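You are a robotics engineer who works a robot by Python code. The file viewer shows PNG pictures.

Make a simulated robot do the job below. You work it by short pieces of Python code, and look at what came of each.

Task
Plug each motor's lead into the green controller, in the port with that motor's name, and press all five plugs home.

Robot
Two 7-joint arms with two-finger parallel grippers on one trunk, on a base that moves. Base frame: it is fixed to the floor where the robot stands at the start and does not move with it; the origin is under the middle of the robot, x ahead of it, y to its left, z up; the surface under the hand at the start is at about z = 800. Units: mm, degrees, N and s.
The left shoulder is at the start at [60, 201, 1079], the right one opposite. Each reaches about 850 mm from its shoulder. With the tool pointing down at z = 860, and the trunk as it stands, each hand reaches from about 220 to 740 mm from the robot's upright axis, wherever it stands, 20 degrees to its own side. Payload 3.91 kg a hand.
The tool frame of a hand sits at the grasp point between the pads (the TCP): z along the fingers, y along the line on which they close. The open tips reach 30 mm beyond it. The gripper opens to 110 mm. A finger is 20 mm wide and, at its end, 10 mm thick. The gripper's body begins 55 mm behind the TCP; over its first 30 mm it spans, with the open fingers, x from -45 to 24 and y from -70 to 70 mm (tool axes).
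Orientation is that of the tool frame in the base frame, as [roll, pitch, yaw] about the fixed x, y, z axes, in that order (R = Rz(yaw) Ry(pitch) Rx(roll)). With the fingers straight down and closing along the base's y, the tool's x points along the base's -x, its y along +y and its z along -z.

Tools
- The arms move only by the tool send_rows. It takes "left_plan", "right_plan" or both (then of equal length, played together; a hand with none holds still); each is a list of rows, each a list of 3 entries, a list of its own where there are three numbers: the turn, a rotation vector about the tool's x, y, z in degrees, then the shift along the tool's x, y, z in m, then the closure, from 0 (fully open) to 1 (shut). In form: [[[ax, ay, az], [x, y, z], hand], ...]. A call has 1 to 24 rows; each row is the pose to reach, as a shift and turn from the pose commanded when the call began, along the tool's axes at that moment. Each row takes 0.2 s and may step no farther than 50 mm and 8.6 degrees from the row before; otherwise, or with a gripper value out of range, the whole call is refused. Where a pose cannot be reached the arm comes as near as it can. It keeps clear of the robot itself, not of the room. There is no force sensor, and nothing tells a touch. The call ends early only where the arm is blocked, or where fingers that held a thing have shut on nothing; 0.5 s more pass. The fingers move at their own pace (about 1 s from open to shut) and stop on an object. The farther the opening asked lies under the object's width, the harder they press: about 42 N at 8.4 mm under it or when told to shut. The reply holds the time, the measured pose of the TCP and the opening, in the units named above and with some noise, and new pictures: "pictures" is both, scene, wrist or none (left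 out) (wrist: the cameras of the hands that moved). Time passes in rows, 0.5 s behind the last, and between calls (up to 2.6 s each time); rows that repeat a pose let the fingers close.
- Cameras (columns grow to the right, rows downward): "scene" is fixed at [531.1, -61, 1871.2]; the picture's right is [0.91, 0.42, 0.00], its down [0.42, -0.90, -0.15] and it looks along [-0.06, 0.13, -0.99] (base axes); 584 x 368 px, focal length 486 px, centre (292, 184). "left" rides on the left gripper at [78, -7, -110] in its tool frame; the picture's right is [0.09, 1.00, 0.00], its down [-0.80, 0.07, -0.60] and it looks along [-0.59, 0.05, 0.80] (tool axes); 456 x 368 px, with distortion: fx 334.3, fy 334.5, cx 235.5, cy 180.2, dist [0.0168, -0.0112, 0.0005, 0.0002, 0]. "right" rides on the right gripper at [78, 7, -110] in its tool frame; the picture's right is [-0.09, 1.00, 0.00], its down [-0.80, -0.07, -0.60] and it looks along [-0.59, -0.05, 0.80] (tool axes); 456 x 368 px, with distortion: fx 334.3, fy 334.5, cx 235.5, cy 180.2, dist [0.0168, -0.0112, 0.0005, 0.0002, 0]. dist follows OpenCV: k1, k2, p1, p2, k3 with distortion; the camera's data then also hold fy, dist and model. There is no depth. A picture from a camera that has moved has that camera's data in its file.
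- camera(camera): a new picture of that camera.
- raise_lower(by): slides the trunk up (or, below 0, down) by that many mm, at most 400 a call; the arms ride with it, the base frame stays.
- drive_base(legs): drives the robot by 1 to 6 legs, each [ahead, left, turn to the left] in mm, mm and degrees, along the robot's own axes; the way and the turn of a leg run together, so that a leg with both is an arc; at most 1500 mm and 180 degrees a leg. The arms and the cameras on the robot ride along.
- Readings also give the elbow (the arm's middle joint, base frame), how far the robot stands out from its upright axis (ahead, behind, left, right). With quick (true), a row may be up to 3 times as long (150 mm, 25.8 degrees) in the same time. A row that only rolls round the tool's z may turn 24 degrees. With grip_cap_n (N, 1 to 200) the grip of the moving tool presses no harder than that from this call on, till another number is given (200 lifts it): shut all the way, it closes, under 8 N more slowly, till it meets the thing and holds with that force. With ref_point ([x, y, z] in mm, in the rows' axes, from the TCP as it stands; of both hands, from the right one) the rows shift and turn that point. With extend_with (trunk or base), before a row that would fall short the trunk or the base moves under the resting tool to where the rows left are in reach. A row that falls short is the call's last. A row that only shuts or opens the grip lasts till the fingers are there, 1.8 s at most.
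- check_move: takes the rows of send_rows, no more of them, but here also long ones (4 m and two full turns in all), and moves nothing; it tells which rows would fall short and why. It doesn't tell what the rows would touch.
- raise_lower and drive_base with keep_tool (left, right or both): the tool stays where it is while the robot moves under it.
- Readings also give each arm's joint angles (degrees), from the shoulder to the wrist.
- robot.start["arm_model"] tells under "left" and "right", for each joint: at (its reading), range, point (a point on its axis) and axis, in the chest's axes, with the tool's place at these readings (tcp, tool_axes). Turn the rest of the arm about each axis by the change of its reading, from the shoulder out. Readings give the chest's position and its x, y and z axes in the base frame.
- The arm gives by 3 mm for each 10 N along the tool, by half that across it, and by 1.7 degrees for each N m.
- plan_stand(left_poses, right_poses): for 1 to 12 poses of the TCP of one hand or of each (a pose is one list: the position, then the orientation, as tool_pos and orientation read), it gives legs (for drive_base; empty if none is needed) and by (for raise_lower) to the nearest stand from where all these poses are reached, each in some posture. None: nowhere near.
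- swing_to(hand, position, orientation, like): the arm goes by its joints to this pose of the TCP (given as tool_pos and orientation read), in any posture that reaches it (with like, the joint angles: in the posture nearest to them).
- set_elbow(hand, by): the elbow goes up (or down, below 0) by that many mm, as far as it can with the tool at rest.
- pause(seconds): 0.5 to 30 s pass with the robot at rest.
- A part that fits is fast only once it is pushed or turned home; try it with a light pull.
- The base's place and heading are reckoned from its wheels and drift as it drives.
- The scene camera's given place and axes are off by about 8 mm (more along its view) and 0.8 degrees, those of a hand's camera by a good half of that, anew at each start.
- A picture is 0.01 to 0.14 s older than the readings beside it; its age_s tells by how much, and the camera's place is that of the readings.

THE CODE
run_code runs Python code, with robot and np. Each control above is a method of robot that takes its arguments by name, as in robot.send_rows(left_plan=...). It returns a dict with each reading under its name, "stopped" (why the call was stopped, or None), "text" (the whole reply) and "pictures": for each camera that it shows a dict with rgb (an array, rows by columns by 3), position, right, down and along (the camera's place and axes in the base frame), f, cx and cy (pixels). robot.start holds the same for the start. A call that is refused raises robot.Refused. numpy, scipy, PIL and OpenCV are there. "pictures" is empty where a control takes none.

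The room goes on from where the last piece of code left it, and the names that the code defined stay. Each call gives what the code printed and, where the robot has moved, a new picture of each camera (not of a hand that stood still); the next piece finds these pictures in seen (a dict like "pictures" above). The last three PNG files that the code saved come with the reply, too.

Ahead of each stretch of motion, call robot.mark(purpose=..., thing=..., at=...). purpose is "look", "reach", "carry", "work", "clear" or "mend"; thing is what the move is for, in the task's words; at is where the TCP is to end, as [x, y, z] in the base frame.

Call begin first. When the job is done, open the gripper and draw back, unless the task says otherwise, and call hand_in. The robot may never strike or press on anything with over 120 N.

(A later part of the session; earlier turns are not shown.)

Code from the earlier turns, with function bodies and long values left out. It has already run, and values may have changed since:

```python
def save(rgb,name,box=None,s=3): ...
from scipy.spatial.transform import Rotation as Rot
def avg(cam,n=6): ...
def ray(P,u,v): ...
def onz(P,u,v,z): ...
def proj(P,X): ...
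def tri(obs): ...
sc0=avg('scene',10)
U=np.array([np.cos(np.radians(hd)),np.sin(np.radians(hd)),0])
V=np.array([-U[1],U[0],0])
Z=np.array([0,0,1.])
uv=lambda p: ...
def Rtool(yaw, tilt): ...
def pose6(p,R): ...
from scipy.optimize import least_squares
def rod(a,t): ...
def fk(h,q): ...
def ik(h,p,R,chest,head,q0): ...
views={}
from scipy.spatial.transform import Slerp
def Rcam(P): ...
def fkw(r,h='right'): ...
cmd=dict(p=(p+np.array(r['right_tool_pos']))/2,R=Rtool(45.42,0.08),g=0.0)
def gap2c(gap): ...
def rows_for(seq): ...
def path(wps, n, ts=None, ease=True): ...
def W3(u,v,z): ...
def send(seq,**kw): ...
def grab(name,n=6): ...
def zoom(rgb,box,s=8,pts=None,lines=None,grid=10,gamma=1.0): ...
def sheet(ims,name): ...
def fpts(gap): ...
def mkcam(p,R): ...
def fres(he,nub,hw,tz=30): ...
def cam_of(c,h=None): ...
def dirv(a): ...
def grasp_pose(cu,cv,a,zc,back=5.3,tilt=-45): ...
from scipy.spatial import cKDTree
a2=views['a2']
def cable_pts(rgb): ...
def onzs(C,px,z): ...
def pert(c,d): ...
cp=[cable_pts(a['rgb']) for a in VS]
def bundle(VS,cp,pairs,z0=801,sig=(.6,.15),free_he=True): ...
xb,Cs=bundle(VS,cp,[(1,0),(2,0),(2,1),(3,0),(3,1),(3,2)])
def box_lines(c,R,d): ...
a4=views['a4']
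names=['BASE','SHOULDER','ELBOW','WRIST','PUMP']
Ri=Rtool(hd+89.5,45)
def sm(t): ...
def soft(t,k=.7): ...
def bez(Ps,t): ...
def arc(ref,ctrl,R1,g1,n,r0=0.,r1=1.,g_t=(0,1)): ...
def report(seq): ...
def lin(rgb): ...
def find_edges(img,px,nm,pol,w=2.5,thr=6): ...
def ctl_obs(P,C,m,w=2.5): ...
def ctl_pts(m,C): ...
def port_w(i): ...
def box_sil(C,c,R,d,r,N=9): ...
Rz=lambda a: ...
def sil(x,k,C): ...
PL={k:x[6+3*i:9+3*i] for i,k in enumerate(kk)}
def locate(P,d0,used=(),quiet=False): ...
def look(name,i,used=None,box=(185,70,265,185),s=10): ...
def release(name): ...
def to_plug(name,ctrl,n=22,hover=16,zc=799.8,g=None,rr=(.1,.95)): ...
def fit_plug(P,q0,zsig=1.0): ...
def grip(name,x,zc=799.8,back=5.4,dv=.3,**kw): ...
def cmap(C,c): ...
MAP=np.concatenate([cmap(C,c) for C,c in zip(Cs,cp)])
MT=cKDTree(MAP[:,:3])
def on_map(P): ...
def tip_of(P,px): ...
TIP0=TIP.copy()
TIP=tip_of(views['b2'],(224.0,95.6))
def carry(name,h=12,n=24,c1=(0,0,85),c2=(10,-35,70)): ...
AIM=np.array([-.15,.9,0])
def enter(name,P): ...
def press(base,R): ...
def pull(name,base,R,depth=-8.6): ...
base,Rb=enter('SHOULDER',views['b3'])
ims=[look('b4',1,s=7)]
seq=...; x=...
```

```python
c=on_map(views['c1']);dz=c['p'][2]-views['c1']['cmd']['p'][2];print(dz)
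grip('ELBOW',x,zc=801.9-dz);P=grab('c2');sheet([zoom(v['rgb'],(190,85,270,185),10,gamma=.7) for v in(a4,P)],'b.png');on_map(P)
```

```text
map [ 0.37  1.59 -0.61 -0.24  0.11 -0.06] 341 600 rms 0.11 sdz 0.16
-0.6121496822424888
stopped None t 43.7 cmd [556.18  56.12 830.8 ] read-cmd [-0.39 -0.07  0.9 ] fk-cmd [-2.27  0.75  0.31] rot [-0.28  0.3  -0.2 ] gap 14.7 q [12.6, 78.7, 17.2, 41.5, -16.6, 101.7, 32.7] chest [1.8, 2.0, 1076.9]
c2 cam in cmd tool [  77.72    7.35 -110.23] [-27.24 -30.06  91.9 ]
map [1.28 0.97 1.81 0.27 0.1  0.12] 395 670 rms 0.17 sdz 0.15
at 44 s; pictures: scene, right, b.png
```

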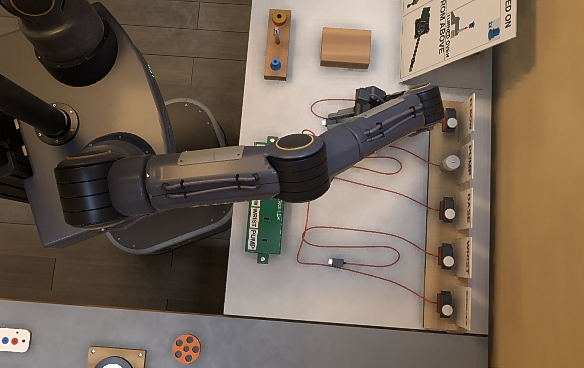

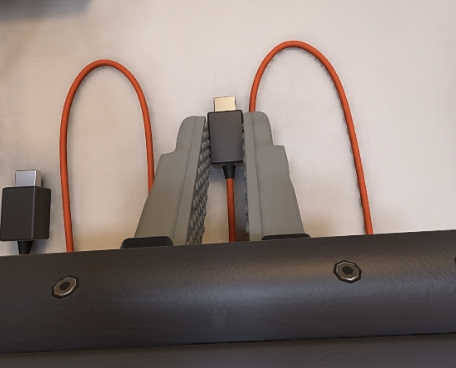

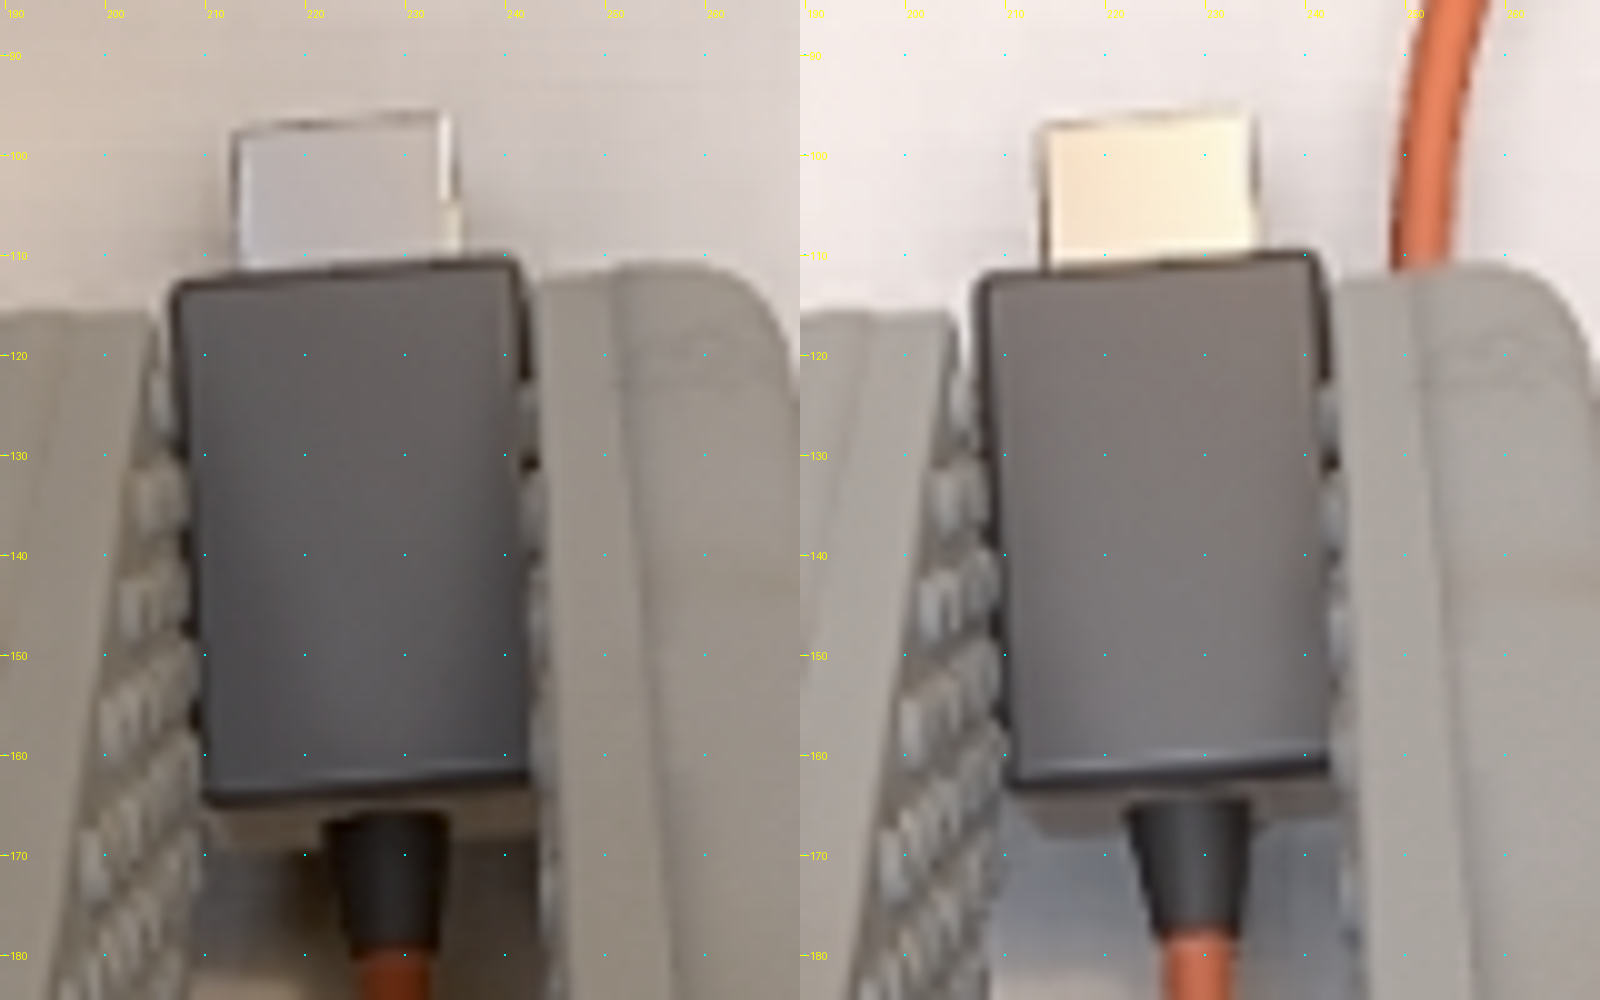

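```python
def on_map(P,sel=None,x0=None):
    c=cable_pts(P['rgb']);c=c[~((c[:,0]>215)&(c[:,0]<250)&(c[:,1]>165))&(c[:,1]<248-c[:,0]*.062)];x0=np.zeros(6) if x0 is None else x0;x=x0.copy()
    if sel: c=c[sel(c)]
    for th in(3,2,1.4,1.2):
        d,k=MT.query(onzs(cam_of(pert(P['cmd'],x)),c,xb[0]));m=d<th
        s=least_squares(lambda x:np.r_[((onzs(cam_of(pert(P['cmd'],x)),c[m],xb[0])-MAP[k[m],:3])*MAP[k[m],3:]).sum(1)/.4,(x-x0)/[2,2,.8,.15,.15,.3]],x,loss='soft_l1');x=s.x
    print('map',x,m.sum(),len(c),'rms',round(np.std(s.fun)*.4,2),'sdz',round(np.sqrt(np.linalg.inv(s.jac.T@s.jac)[2,2]),2));P['m']=x;return pert(P['cmd'],x)
def tip_of(P,px,c):
    t=c['R'].inv().apply(onz(cam_of(c),*px,805.95)-2*Z-c['p']);print('TIP',t,'as uvz',uv(Ri.apply(t)));return t
def body_rows(P):
    img=lin(P['rgb'])@[.3,.59,.11];n=np.tile([.06,.998],(12,1))
    u=np.linspace(216,232,12);e,ok=find_edges(img,np.c_[u,111-(u-224)*.06],n,-np.ones(12),3,3);f=np.median(e[ok,1]+(e[ok,0]-224)*.06)
    u=np.r_[np.linspace(213,220,6),np.linspace(236,240,6)];e,ok=find_edges(img,np.c_[u,164-(u-227)*.06],n,np.ones(12),3,2);b=np.median(e[ok,1]+(e[ok,0]-227)*.06)
    f3=lin(P['rgb']);u=np.linspace(227.5,230.5,12);e,ok=find_edges(f3[...,0],np.c_[u,178.5+0*u],n,np.ones(12),3.5,2);c=np.median(e[ok,1])
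    return np.array([f,b,c,b-f,c-f])
for k in('a4','b2','c2'):print(k,body_rows(views[k]))
c1=on_map(views['c1']);MAP0=MAP.copy()
MAP=cmap(cam_of(c1),cable_pts(views['c1']['rgb']));MT=cKDTree(MAP[:,:3]);MAPc=MAP.copy()
c=on_map(views['c2'],lambda c:c[:,0]<200,views['c1']['m']);TIP=tip_of(views['c2'],(224.0,95.8),c)
MAP=MAP0;MT=cKDTree(MAP[:,:3])
P=dict(views['c1']);P['cmd']=c1;xp=fit_plug(P,PL['PUMP'],.05)
```

```text
a4 [110.83 164.49 179.63  53.66  68.79]
b2 [110.29 163.93 178.94  53.64  68.65]
c2 [110.41 163.19 178.25  52.79  67.84]
map [ 0.58  1.75 -0.62 -0.34  0.2  -0.08] 362 600 rms 0.19 sdz 0.17
map [ 0.85  0.62 -0.23 -0.37  0.2  -0.12] 315 357 rms 0.05 sdz 0.42
TIP [ 9.57 -0.1  47.4 ] as uvz [  0.34  26.75 -40.28]
plug (np.int64(66), array([563.13, -37.74, 804.11,  -1.4 ]), np.int64(79))
at 44 s; pictures: none, as the robot has not moved
```

```python
TIP=Ri.inv().apply(W3(.3,26.55,-40.22));Ri0=Ri;Ri=Rot.from_rotvec(W3(-.25,-.5,.2),degrees=True)*Ri0
AIM=np.array([-.05,1.05,0])
def carry(name,ctrl,h=6,n=24,rr=(.06,.88),go=True):
    i=names.index(name);pt=port_w(i)+W3(.2,1.4,-.3);t0=cmd['p']+cmd['R'].apply(TIP)
    seq=arc(TIP,[t0+W3(*ctrl[0])]+[W3(*c) for c in ctrl[1:-1]]+[pt+W3(*ctrl[-1]),pt+h*Z],Ri,1.0,n,*rr)
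    print([tuple(int(a) for a in uv(p+R.apply(TIP))) for p,R,g in seq])
    if report(seq) and go:
        robot.mark(purpose='carry',thing=f"{name} motor's plug to the {name} port",at=list(pt-Ri.apply(TIP)));return send(seq)
r=carry('ELBOW',[(8,0,85),(560,40,1010),(455,-175,1020),(0,-12,75)])
if r: look('c3',2,[0,1]).save('b.png');save(views['c3']['rgb'],'a.png',None,3);sc=avg('scene',4);save(sc['rgb'],'c.png',(230,60,480,330),5)
```

```text
[(516, 56, 813), (518, 56, 823), (519, 55, 834), (521, 53, 847), (522, 50, 863), (524, 45, 880), (524, 37, 898), (523, 25, 917), (519, 9, 935), (513, -10, 950), (503, -32, 961), (492, -56, 966), (478, -78, 965), (464, -97, 959), (451, -111, 948), (440, -121, 934), (430, -126, 918), (423, -129, 902), (418, -129, 888), (414, -127, 875), (412, -126, 864), (411, -124, 854), (410, -122, 846), (410, -121, 839)]
low body [846, 857, 871, 886, 905, 925, 948, 972, 995, 1016, 1033, 1038, 1036, 1028, 1016, 1000, 981, 958, 937, 918, 900, 890, 882, 874]
low tips [811, 821, 833, 846, 862, 880, 899, 920, 939, 956, 969, 974, 974, 968, 957, 943, 928, 913, 899, 887, 876, 866, 858, 850]
max step 30.17355657933261 7.942819275650159
every row is in reach
stopped None t 48.9 cmd [ 410.08 -147.86  879.4 ] read-cmd [-2.04 -0.15 -0.2 ] fk-cmd [-3.1  -1.32  0.78] rot [-0.15  0.29 -0.07] gap 14.7 q [90.4, 35.5, 47.4, 124.5, 3.6, 33.7, -119.4] chest [1.1, -0.1, 1078.8]
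c3 cam in cmd tool [  77.44    7.81 -110.53] [-27.44 -29.94  91.85]
locate [-0.23 -0.92 -0.46  0.13  0.71 -0.25 -0.12] n 147 rms 0.2
tip-port [-0.41  0.57  5.29]
at 49 s; pictures: scene, right, b.png, a.png, c.png
```

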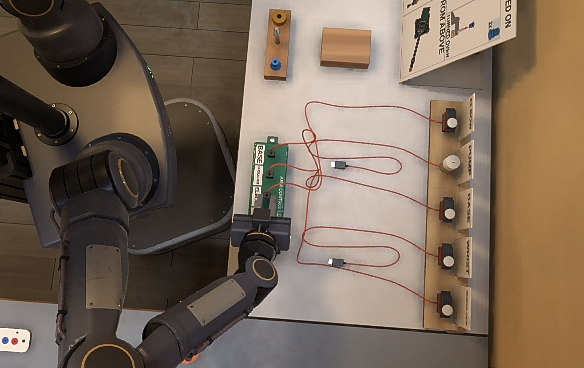

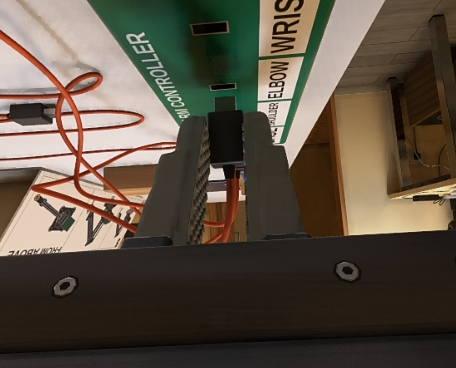

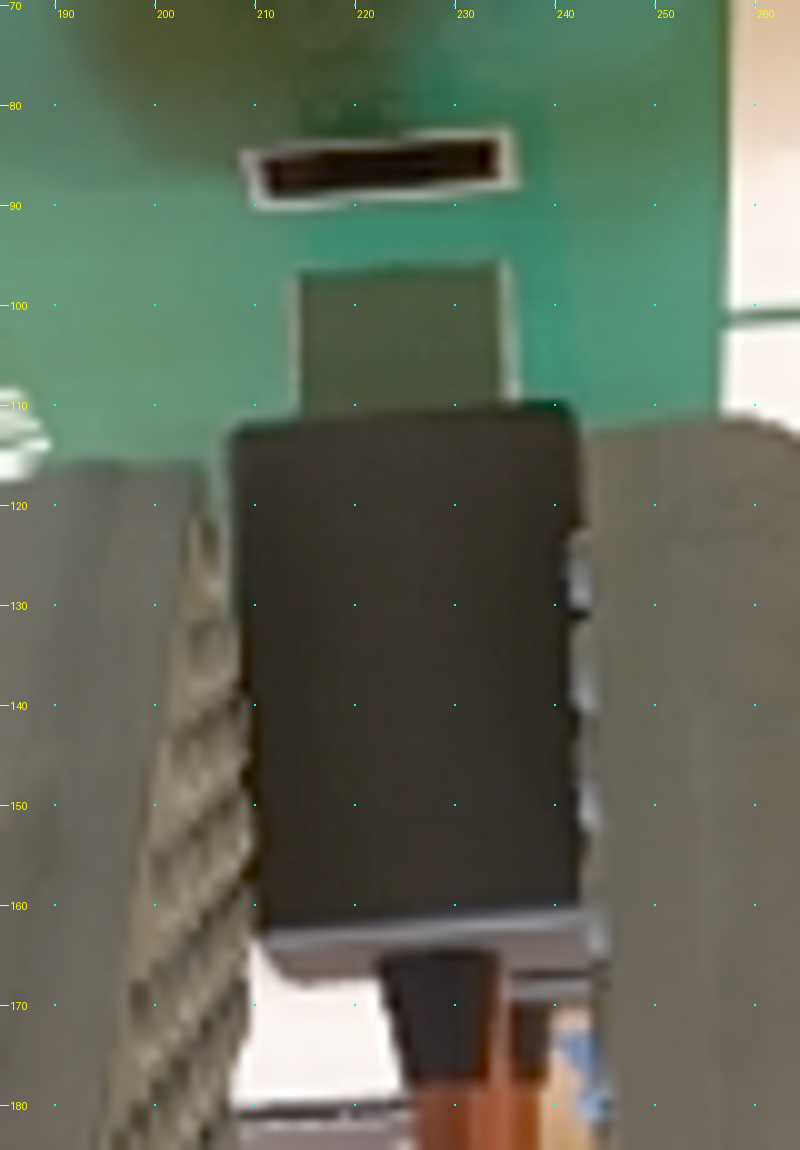

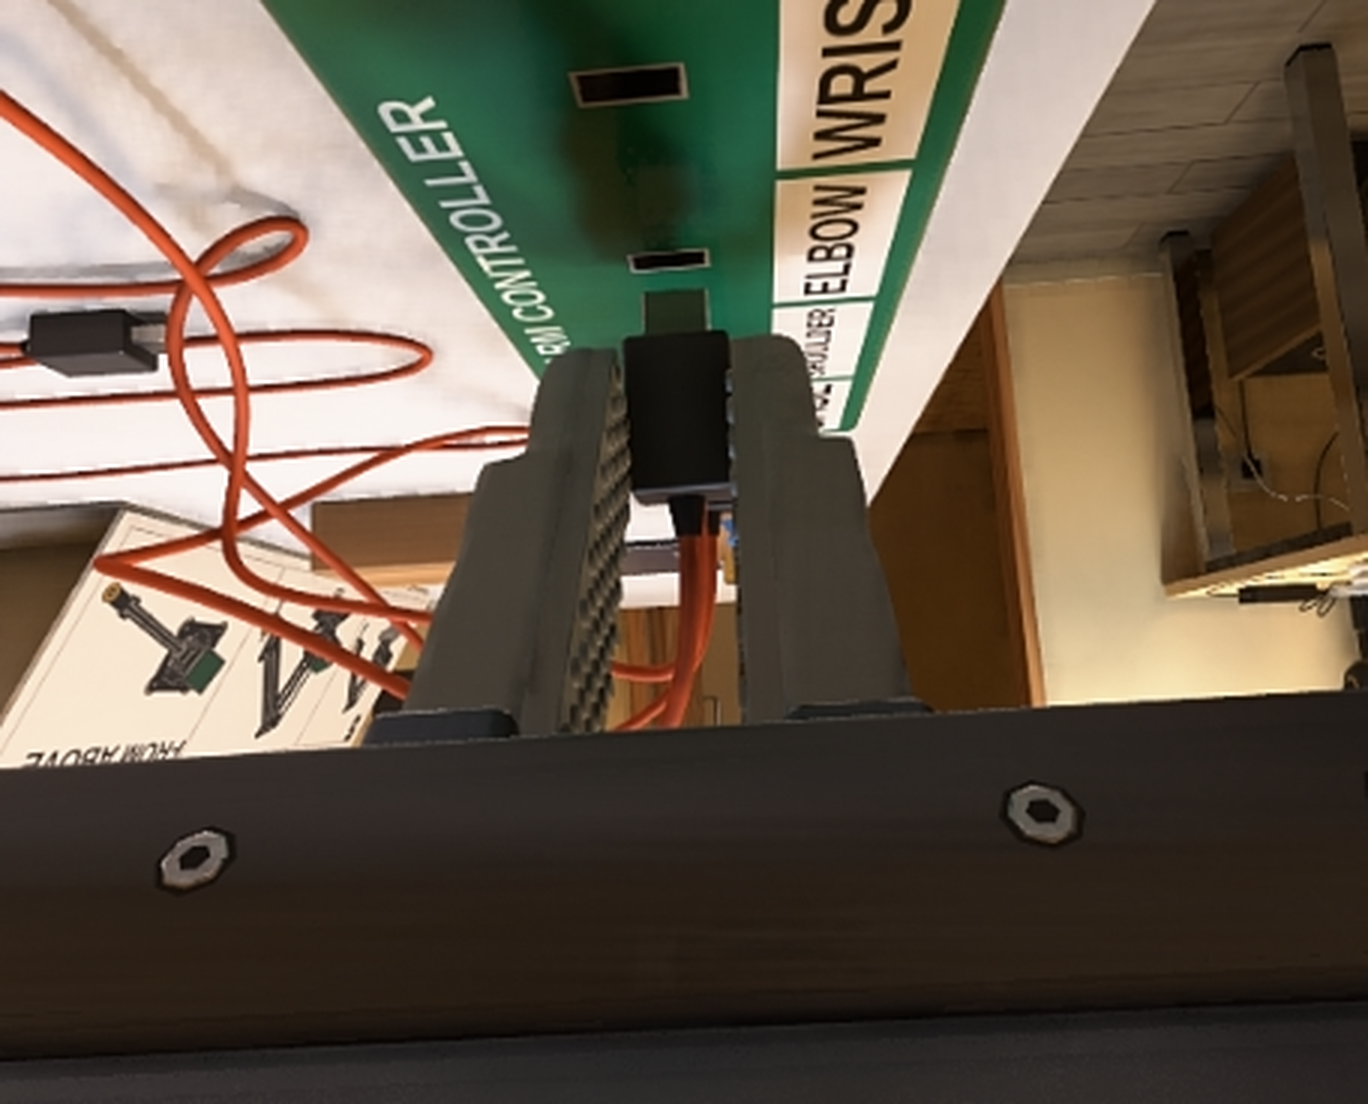

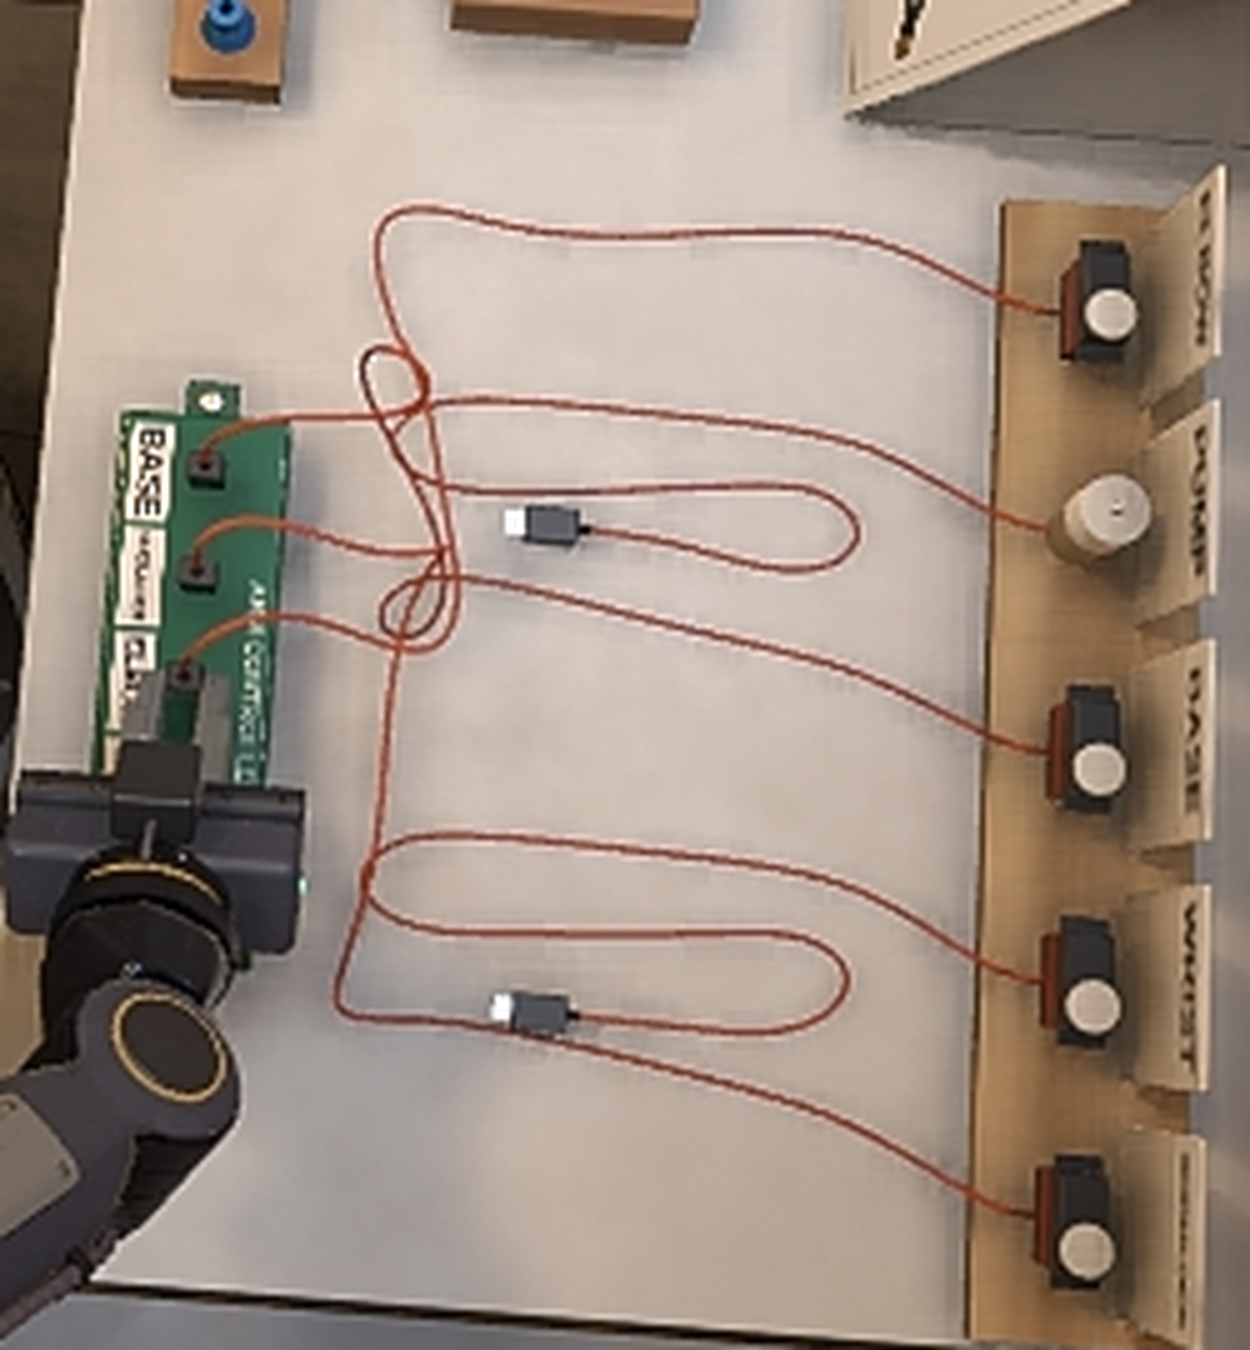

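```python
TIP=TIP+cmd['R'].inv().apply(-.25*U);views['c3']['e'][0]-=.25
def seat(name,key,pre):
    global base,Rb
    i=names.index(name);base,Rb=enter(name,views[key]);ims=[look(pre+'4',i,s=7)]
    if views[pre+'4']['e'][2]<-2:
        press(base,Rb);ims.append(look(pre+'5',i,s=7))
        if views[pre+'5']['e'][2]<-8.2:
            pull(name,base,Rb);ims.append(look(pre+'6',i,s=7))
    sheet(ims,'b.png')
seat('ELBOW','c3','c')
```

```text
stopped None t 50.4 cmd [ 410.41 -146.94  869.16] read-cmd [-1.47  0.19  3.44] fk-cmd [-3.05 -0.74  3.31] rot [-0.02  0.25 -0.27] gap 14.7 q [89.7, 37.1, 46.5, 124.4, 2.7, 32.2, -119.8] chest [1.0, -0.3, 1079.0]
c4 cam in cmd tool [  77.94    7.57 -112.01] [-27.57 -30.32  91.9 ]
locate [ 0.   -1.09  1.79  0.28  0.58 -0.41 -0.13] n 124 rms 0.18
tip-port [ 0.35  1.34 -2.68]
stopped None t 51.4 cmd [ 410.41 -146.04  859.56] read-cmd [-0.32 -1.36  6.34] fk-cmd [-3.44 -2.13  6.18] rot [ 0.58  0.33 -0.19] gap 14.7 q [89.5, 38.7, 45.7, 123.7, 2.1, 32.0, -120.3] chest [-0.3, -0.3, 1078.9]
c5 cam in cmd tool [  76.92    7.44 -114.37] [-28.07 -30.63  91.79]
locate [-0.3  -2.25  5.03  0.7   0.68 -0.31 -0.15] n 138 rms 0.19
tip-port [-0.07  1.37 -8.84]
stopped None t 52.2 cmd [ 410.41 -147.49  866.86] read-cmd [-0.34  0.31 -0.66] fk-cmd [-2.24 -0.89 -0.79] rot [-0.02  0.39 -0.13] gap 14.7 q [89.4, 38.0, 45.8, 124.2, 2.1, 31.6, -119.9] chest [2.1, -0.1, 1078.0]
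c6 cam in cmd tool [  80.36    8.32 -109.78] [-27.62 -30.22  92.  ]
locate [-0.35 -0.55 -1.98  0.23  0.67 -0.4  -0.14] n 138 rms 0.19
tip-port [-0.07  1.29 -8.77]
at 52 s; pictures: scene, right, b.png
```

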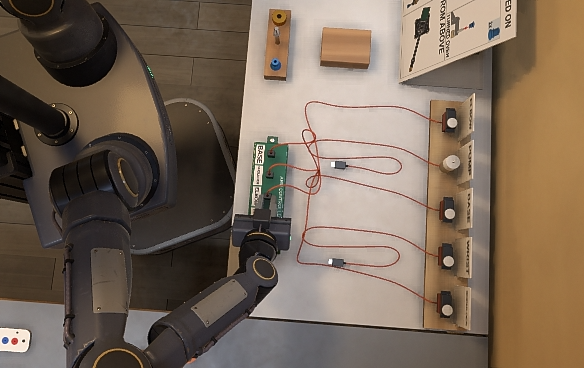

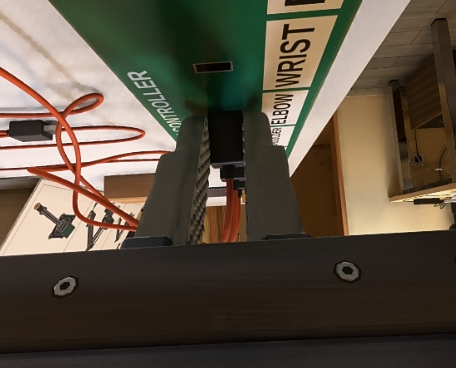

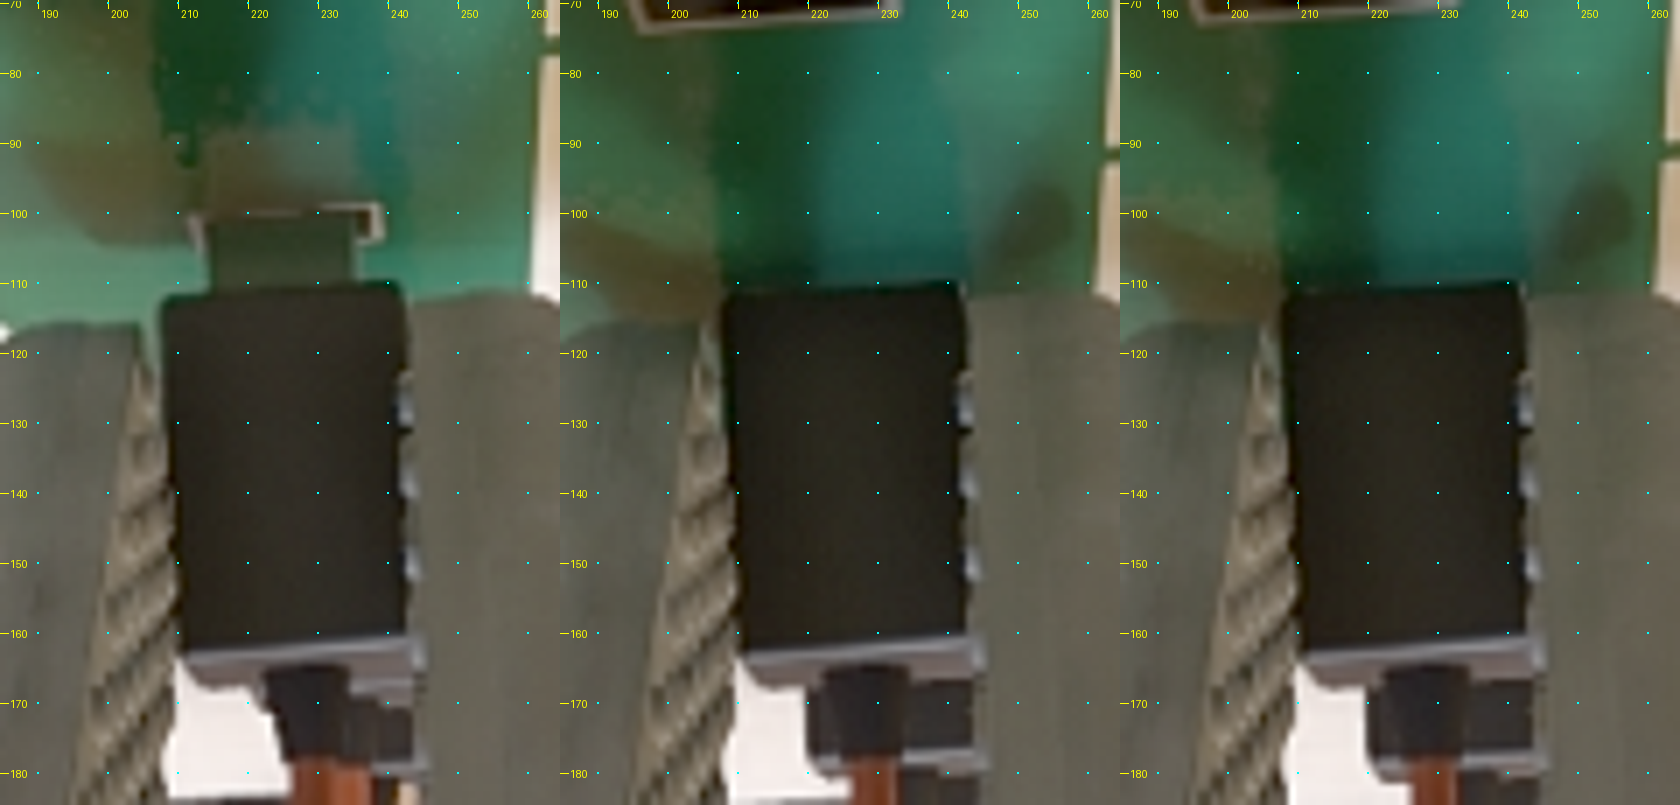

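```python
args=('WRIST',[(0,-95,100),(0,-5,125)],22);kw=dict(hover=20,rr=(.1,.95))
seq,pg=to_plug(*args,**kw)
if report(seq):
    release('ELBOW');seq,pg=to_plug(*args,**kw)
    robot.mark(purpose='reach',thing="WRIST motor's plug",at=list(pg))
    r=send(seq);P=grab('d1');save(P['rgb'],'a.png',None,3);zoom(P['rgb'],(160,70,290,200),9,gamma=.8).save('b.png')
    x=fit_plug(P,PL['WRIST']);c=on_map(P,lambda c:c[:,0]>260)
```

```text
[(411, -125, 859), (411, -132, 866), (413, -140, 873), (416, -148, 881), (420, -158, 889), (426, -168, 898), (435, -179, 906), (446, -191, 913), (460, -202, 918), (475, -213, 921), (492, -223, 920), (508, -231, 916), (524, -238, 910), (537, -243, 901), (549, -247, 890), (557, -249, 879), (564, -251, 867), (568, -252, 856), (571, -252, 846), (572, -252, 836), (573, -252, 828), (573, -252, 819)]
low body [868, 875, 888, 903, 919, 936, 949, 958, 966, 972, 975, 971, 961, 948, 935, 921, 907, 894, 883, 872, 863, 855]
low tips [844, 851, 859, 867, 875, 883, 892, 899, 905, 909, 911, 908, 902, 894, 884, 874, 863, 853, 844, 835, 828, 819]
max step 18.900194900113494 8.445853182070678
every row is in reach
stopped None t 53.3 cmd [ 410.41 -147.49  865.86] read-cmd [-0.55  0.6   0.54] fk-cmd [-2.38 -0.83  0.82] rot [-0.22  0.54  0.01] gap 27.6 q [89.2, 37.9, 45.7, 124.2, 2.1, 31.6, -119.7] chest [1.9, -0.3, 1078.4]
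[(411, -125, 858), (411, -132, 865), (413, -140, 872), (416, -148, 880), (420, -158, 888), (426, -168, 897), (435, -179, 905), (446, -191, 912), (460, -202, 917), (475, -213, 920), (492, -223, 920), (508, -231, 916), (524, -238, 910), (537, -243, 901), (549, -247, 890), (557, -249, 879), (564, -251, 867), (568, -252, 856), (571, -252, 846), (572, -252, 836), (573, -252, 828), (573, -252, 819)]
stopped None t 58.2 cmd [ 588.04 -252.69  848.08] read-cmd [-0.94 -1.13  0.52] fk-cmd [-1.76 -1.5   0.39] rot [ 0.08  0.3  -0.24] gap 27.6 q [37.0, 66.7, 6.1, 41.8, -23.5, 107.2, 1.7] chest [2.6, 0.4, 1078.3]
d1 cam in cmd tool [  77.08    4.91 -110.75] [-27.35 -29.8   91.81]
plug (np.int64(34), array([ 569.62, -250.31,  808.14,   -1.79]), np.int64(49))
map [-0.29 -1.47 -0.32 -0.01  0.   -0.36] 373 373 rms 0.07 sdz 0.34
at 58 s; pictures: scene, right, a.png, b.png
```

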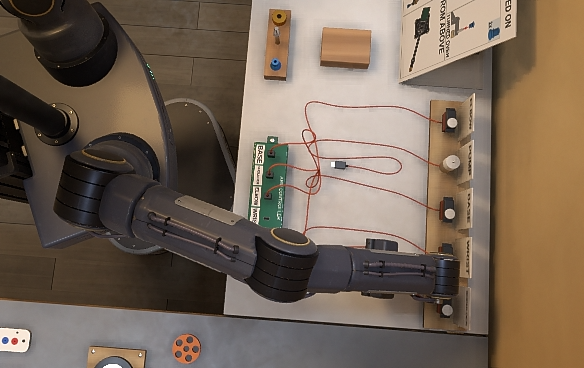

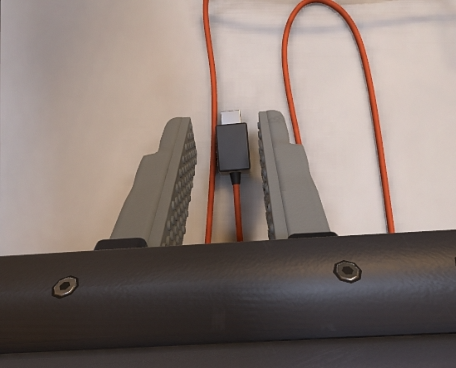

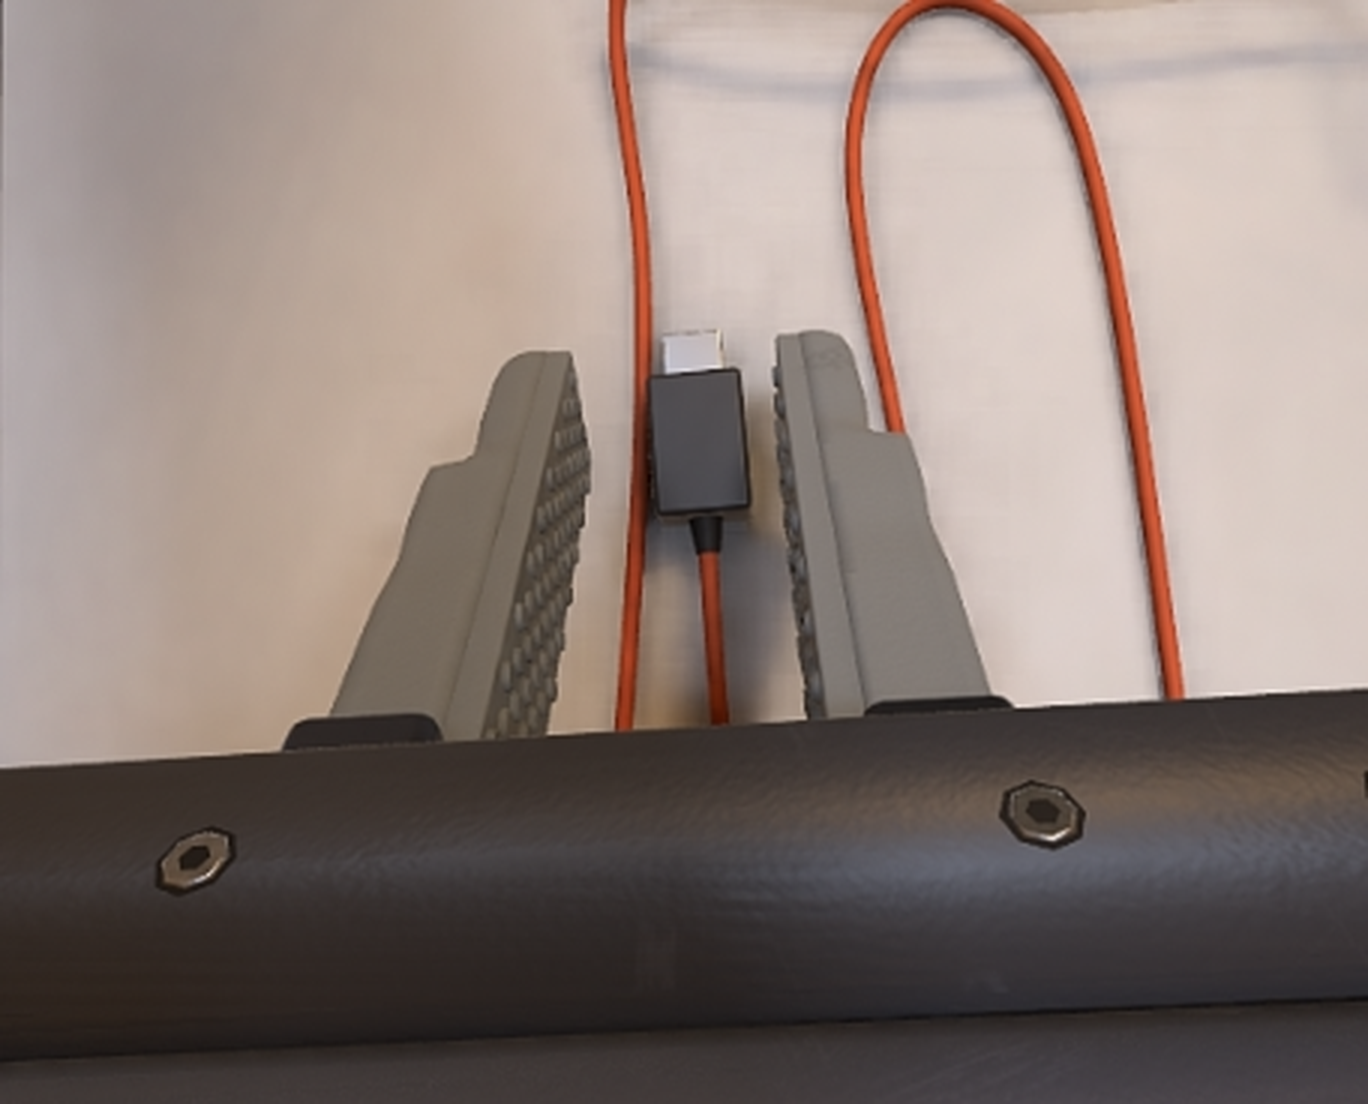

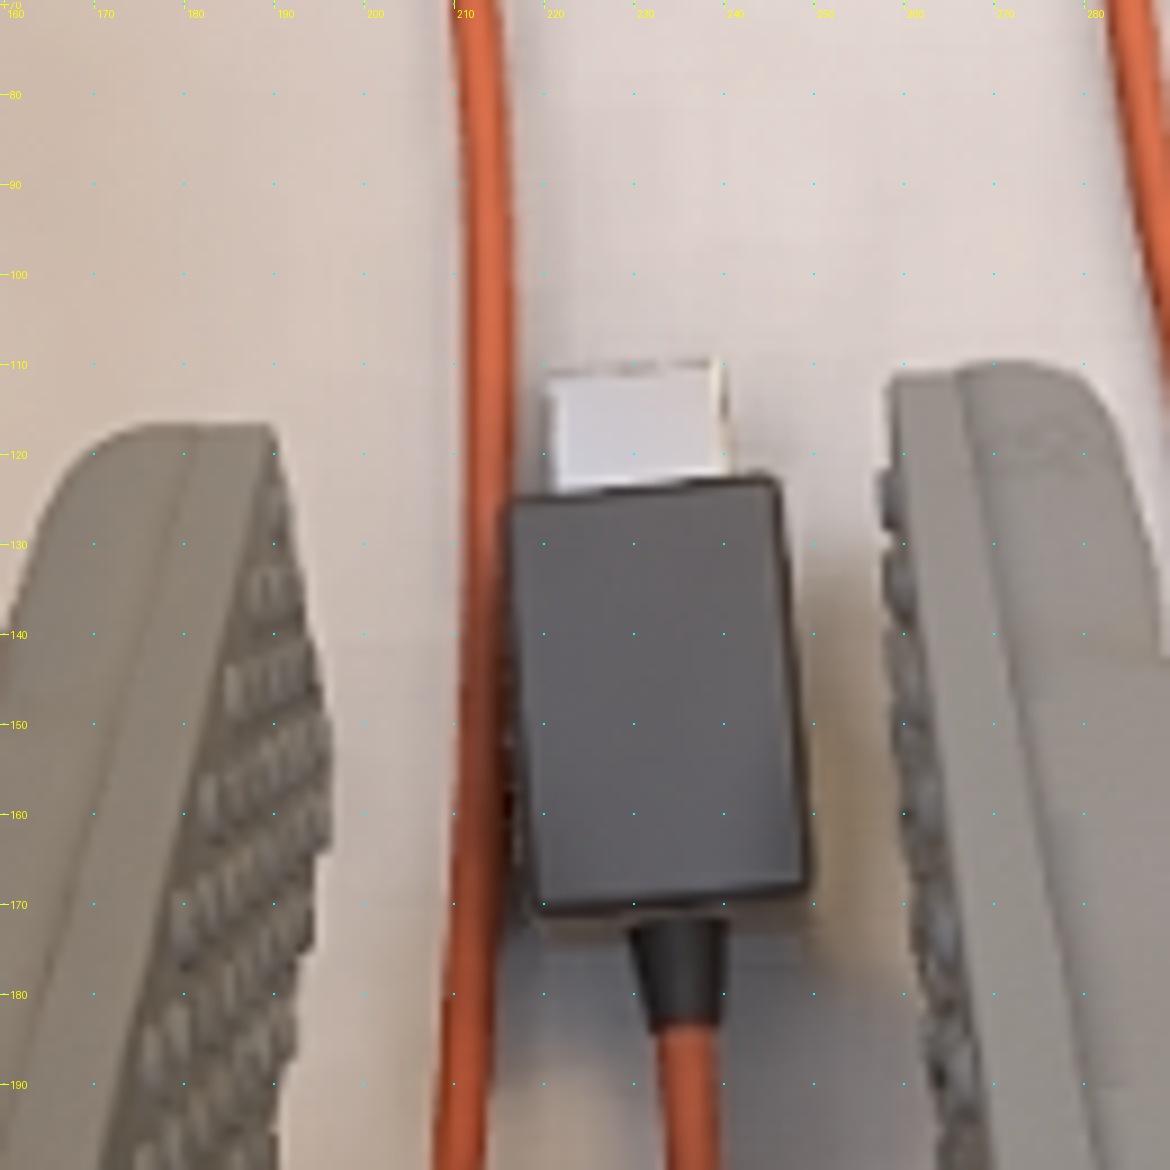

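```python
def corners(P,px):
    q=np.array([uv(onz(cam_of(P['cmd']),*c,808.9)) for c in px]);c=q.mean(0);d=q[1]-q[0]+q[3]-q[2];e=q[0]-q[2]+q[1]-q[3]
    a=.7*np.degrees(np.arctan2(d[1],d[0]))+.3*np.degrees(np.arctan2(-e[0],e[1]));print(c,a,np.linalg.norm(d)/2,np.linalg.norm(e)/2);return np.r_[c,a]
corners(a2,[(242.4,129.2),(245,175.8),(211.5,130.9),(213.8,177.6)])
x=corners(views['d1'],[(246.2,121.8),(249.8,168.8),(215.1,124.7),(218.4,171.7)])
grip('WRIST',x,zc=802.8);P=grab('d2');sheet([zoom(v['rgb'],(180,75,270,195),9,gamma=.7) for v in(views['c2'],P)],'b.png');c=on_map(P,lambda c:c[:,0]>260,views['d1']['m']);print(body_rows(P))
```

```text
[ 513.98 -142.52  808.9 ] 4.608863838170173 24.086370611715235 15.721813037070795
[ 568.4  -250.29  808.9 ] -1.6205696787588986 23.903308059849994 15.54564311527645
stopped None t 60.3 cmd [ 587.94 -250.54  831.08] read-cmd [0.03 1.53 1.12] fk-cmd [-3.26  1.73  1.16] rot [-0.35  0.01  0.21] gap 14.7 q [36.7, 68.5, 5.7, 41.5, -24.1, 105.6, 1.5] chest [0.8, 2.0, 1079.0]
d2 cam in cmd tool [  77.77    7.88 -109.5 ] [-27.3  -30.3   91.76]
map [ 0.23 -0.07 -0.58 -0.04 -0.08 -0.02] 447 449 rms 0.07 sdz 0.28
[111.88 164.55 179.26  52.67  67.38]
at 60 s; pictures: scene, right, b.png
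```

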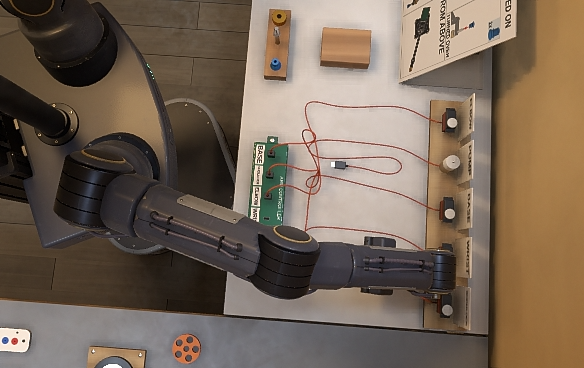

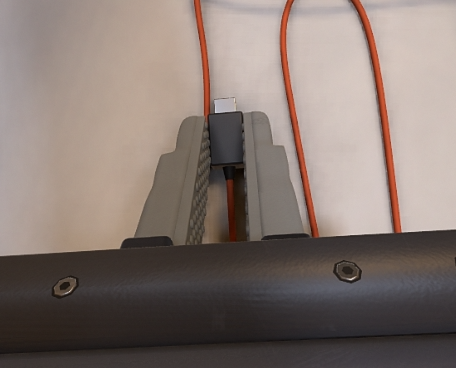

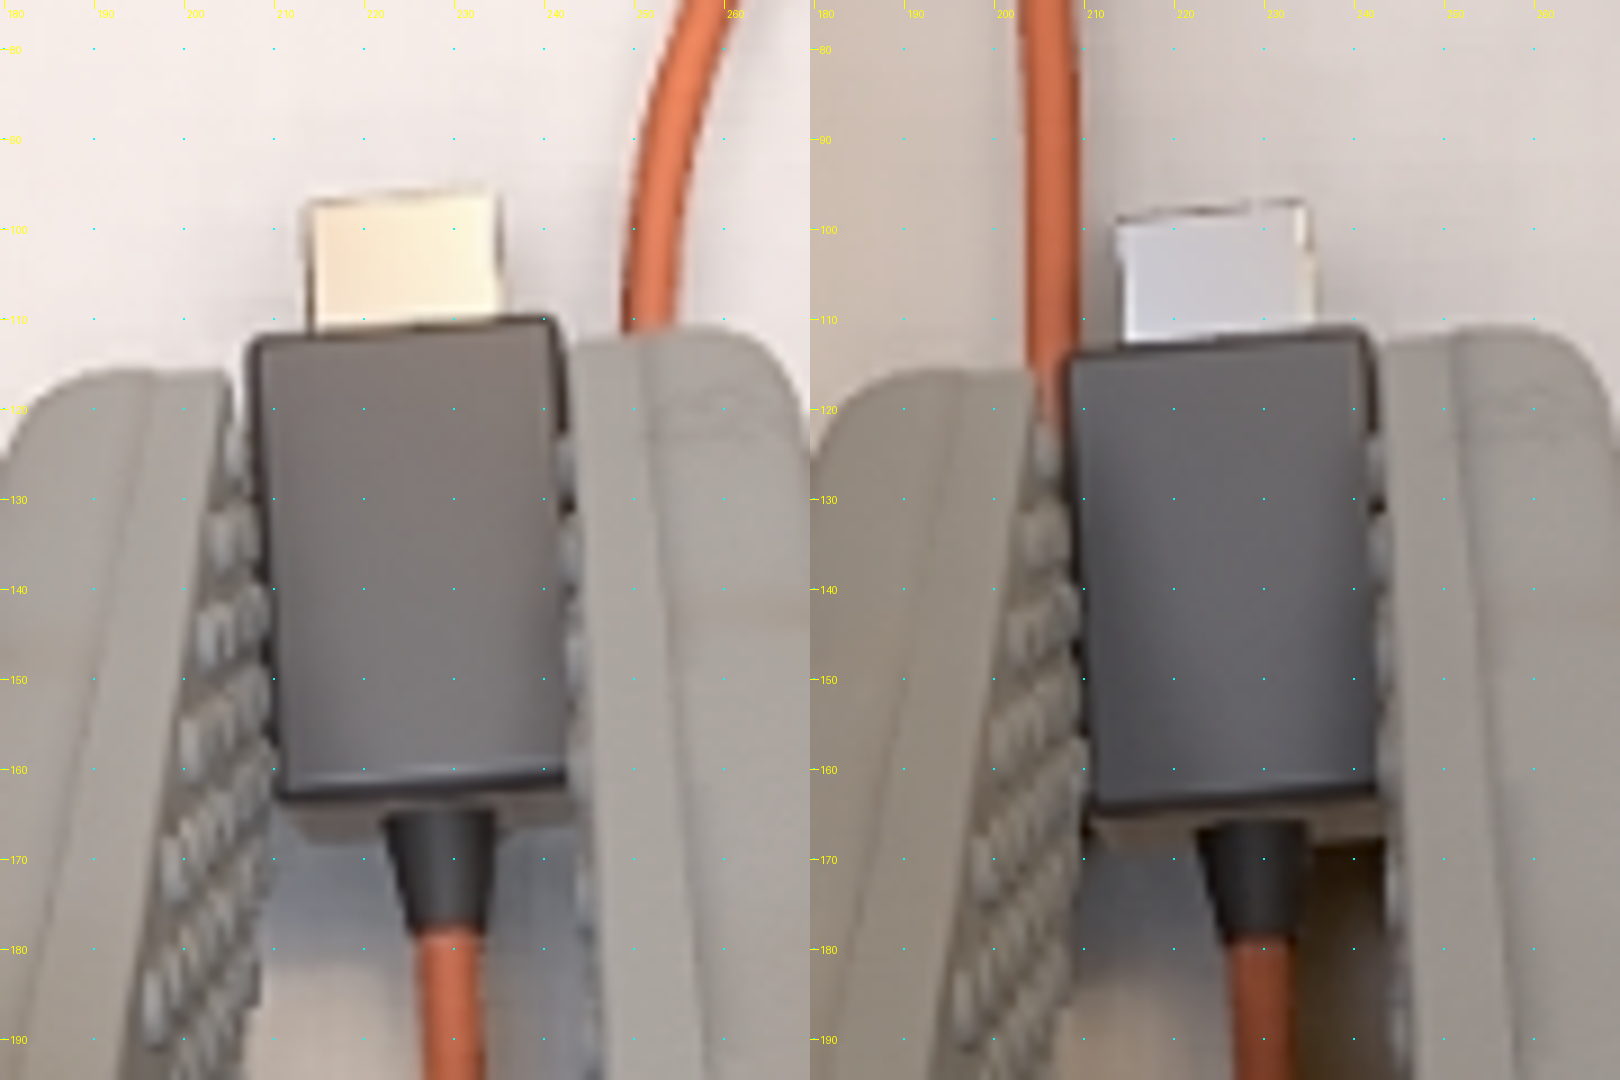

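```python
TIP=tip_of(views['d2'],(224.4,97.7),c);TIP=TIP+Ri.inv().apply(.2*V)
Ri=Rot.from_rotvec(W3(-.3,-.95,.35),degrees=True)*Ri0;AIM=np.array([-.15,1.15,0])
r=carry('WRIST',[(5,0,125),(5,-20,105)],n=23,rr=(.08,.92))
if r: look('d3',3,[0,1,2]).save('b.png');save(views['d3']['rgb'],'a.png',None,3);sc=avg('scene',4);save(sc['rgb'],'c.png',(230,60,480,330),5)
```

```text
TIP [ 9.02  0.03 46.5 ] as uvz [  0.45  26.33 -39.37]
[(548, -249, 812), (548, -249, 820), (547, -248, 829), (545, -247, 839), (543, -246, 849), (538, -243, 860), (532, -240, 872), (524, -236, 882), (514, -231, 892), (502, -225, 899), (489, -219, 904), (476, -212, 906), (463, -205, 905), (450, -198, 902), (440, -192, 897), (431, -186, 890), (424, -181, 882), (419, -177, 874), (415, -174, 866), (413, -172, 858), (411, -170, 851), (410, -168, 845), (410, -167, 839)]
low body [846, 854, 865, 877, 890, 905, 920, 935, 949, 962, 974, 978, 976, 971, 964, 956, 945, 929, 914, 901, 887, 879, 873]
low tips [810, 819, 828, 838, 849, 860, 872, 884, 895, 904, 911, 914, 913, 910, 905, 898, 891, 883, 876, 869, 862, 856, 849]
max step 18.135030385251323 8.149795350574058
every row is in reach
stopped None t 65.3 cmd [ 409.61 -193.93  878.46] read-cmd [-1.45  1.03 -0.96] fk-cmd [-1.85 -0.14  1.26] rot [-0.3   0.31 -0.25] gap 14.7 q [95.1, 34.2, 45.3, 120.0, 4.9, 41.2, -126.5] chest [1.6, 0.9, 1079.2]
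d3 cam in cmd tool [  78.76    7.88 -110.14] [-27.49 -29.99  91.89]
locate [ 0.13 -1.02 -0.72  0.1   0.69 -0.32 -0.12] n 148 rms 0.19
tip-port [0.   0.44 5.02]
at 66 s; pictures: scene, right, b.png, a.png, c.png
```

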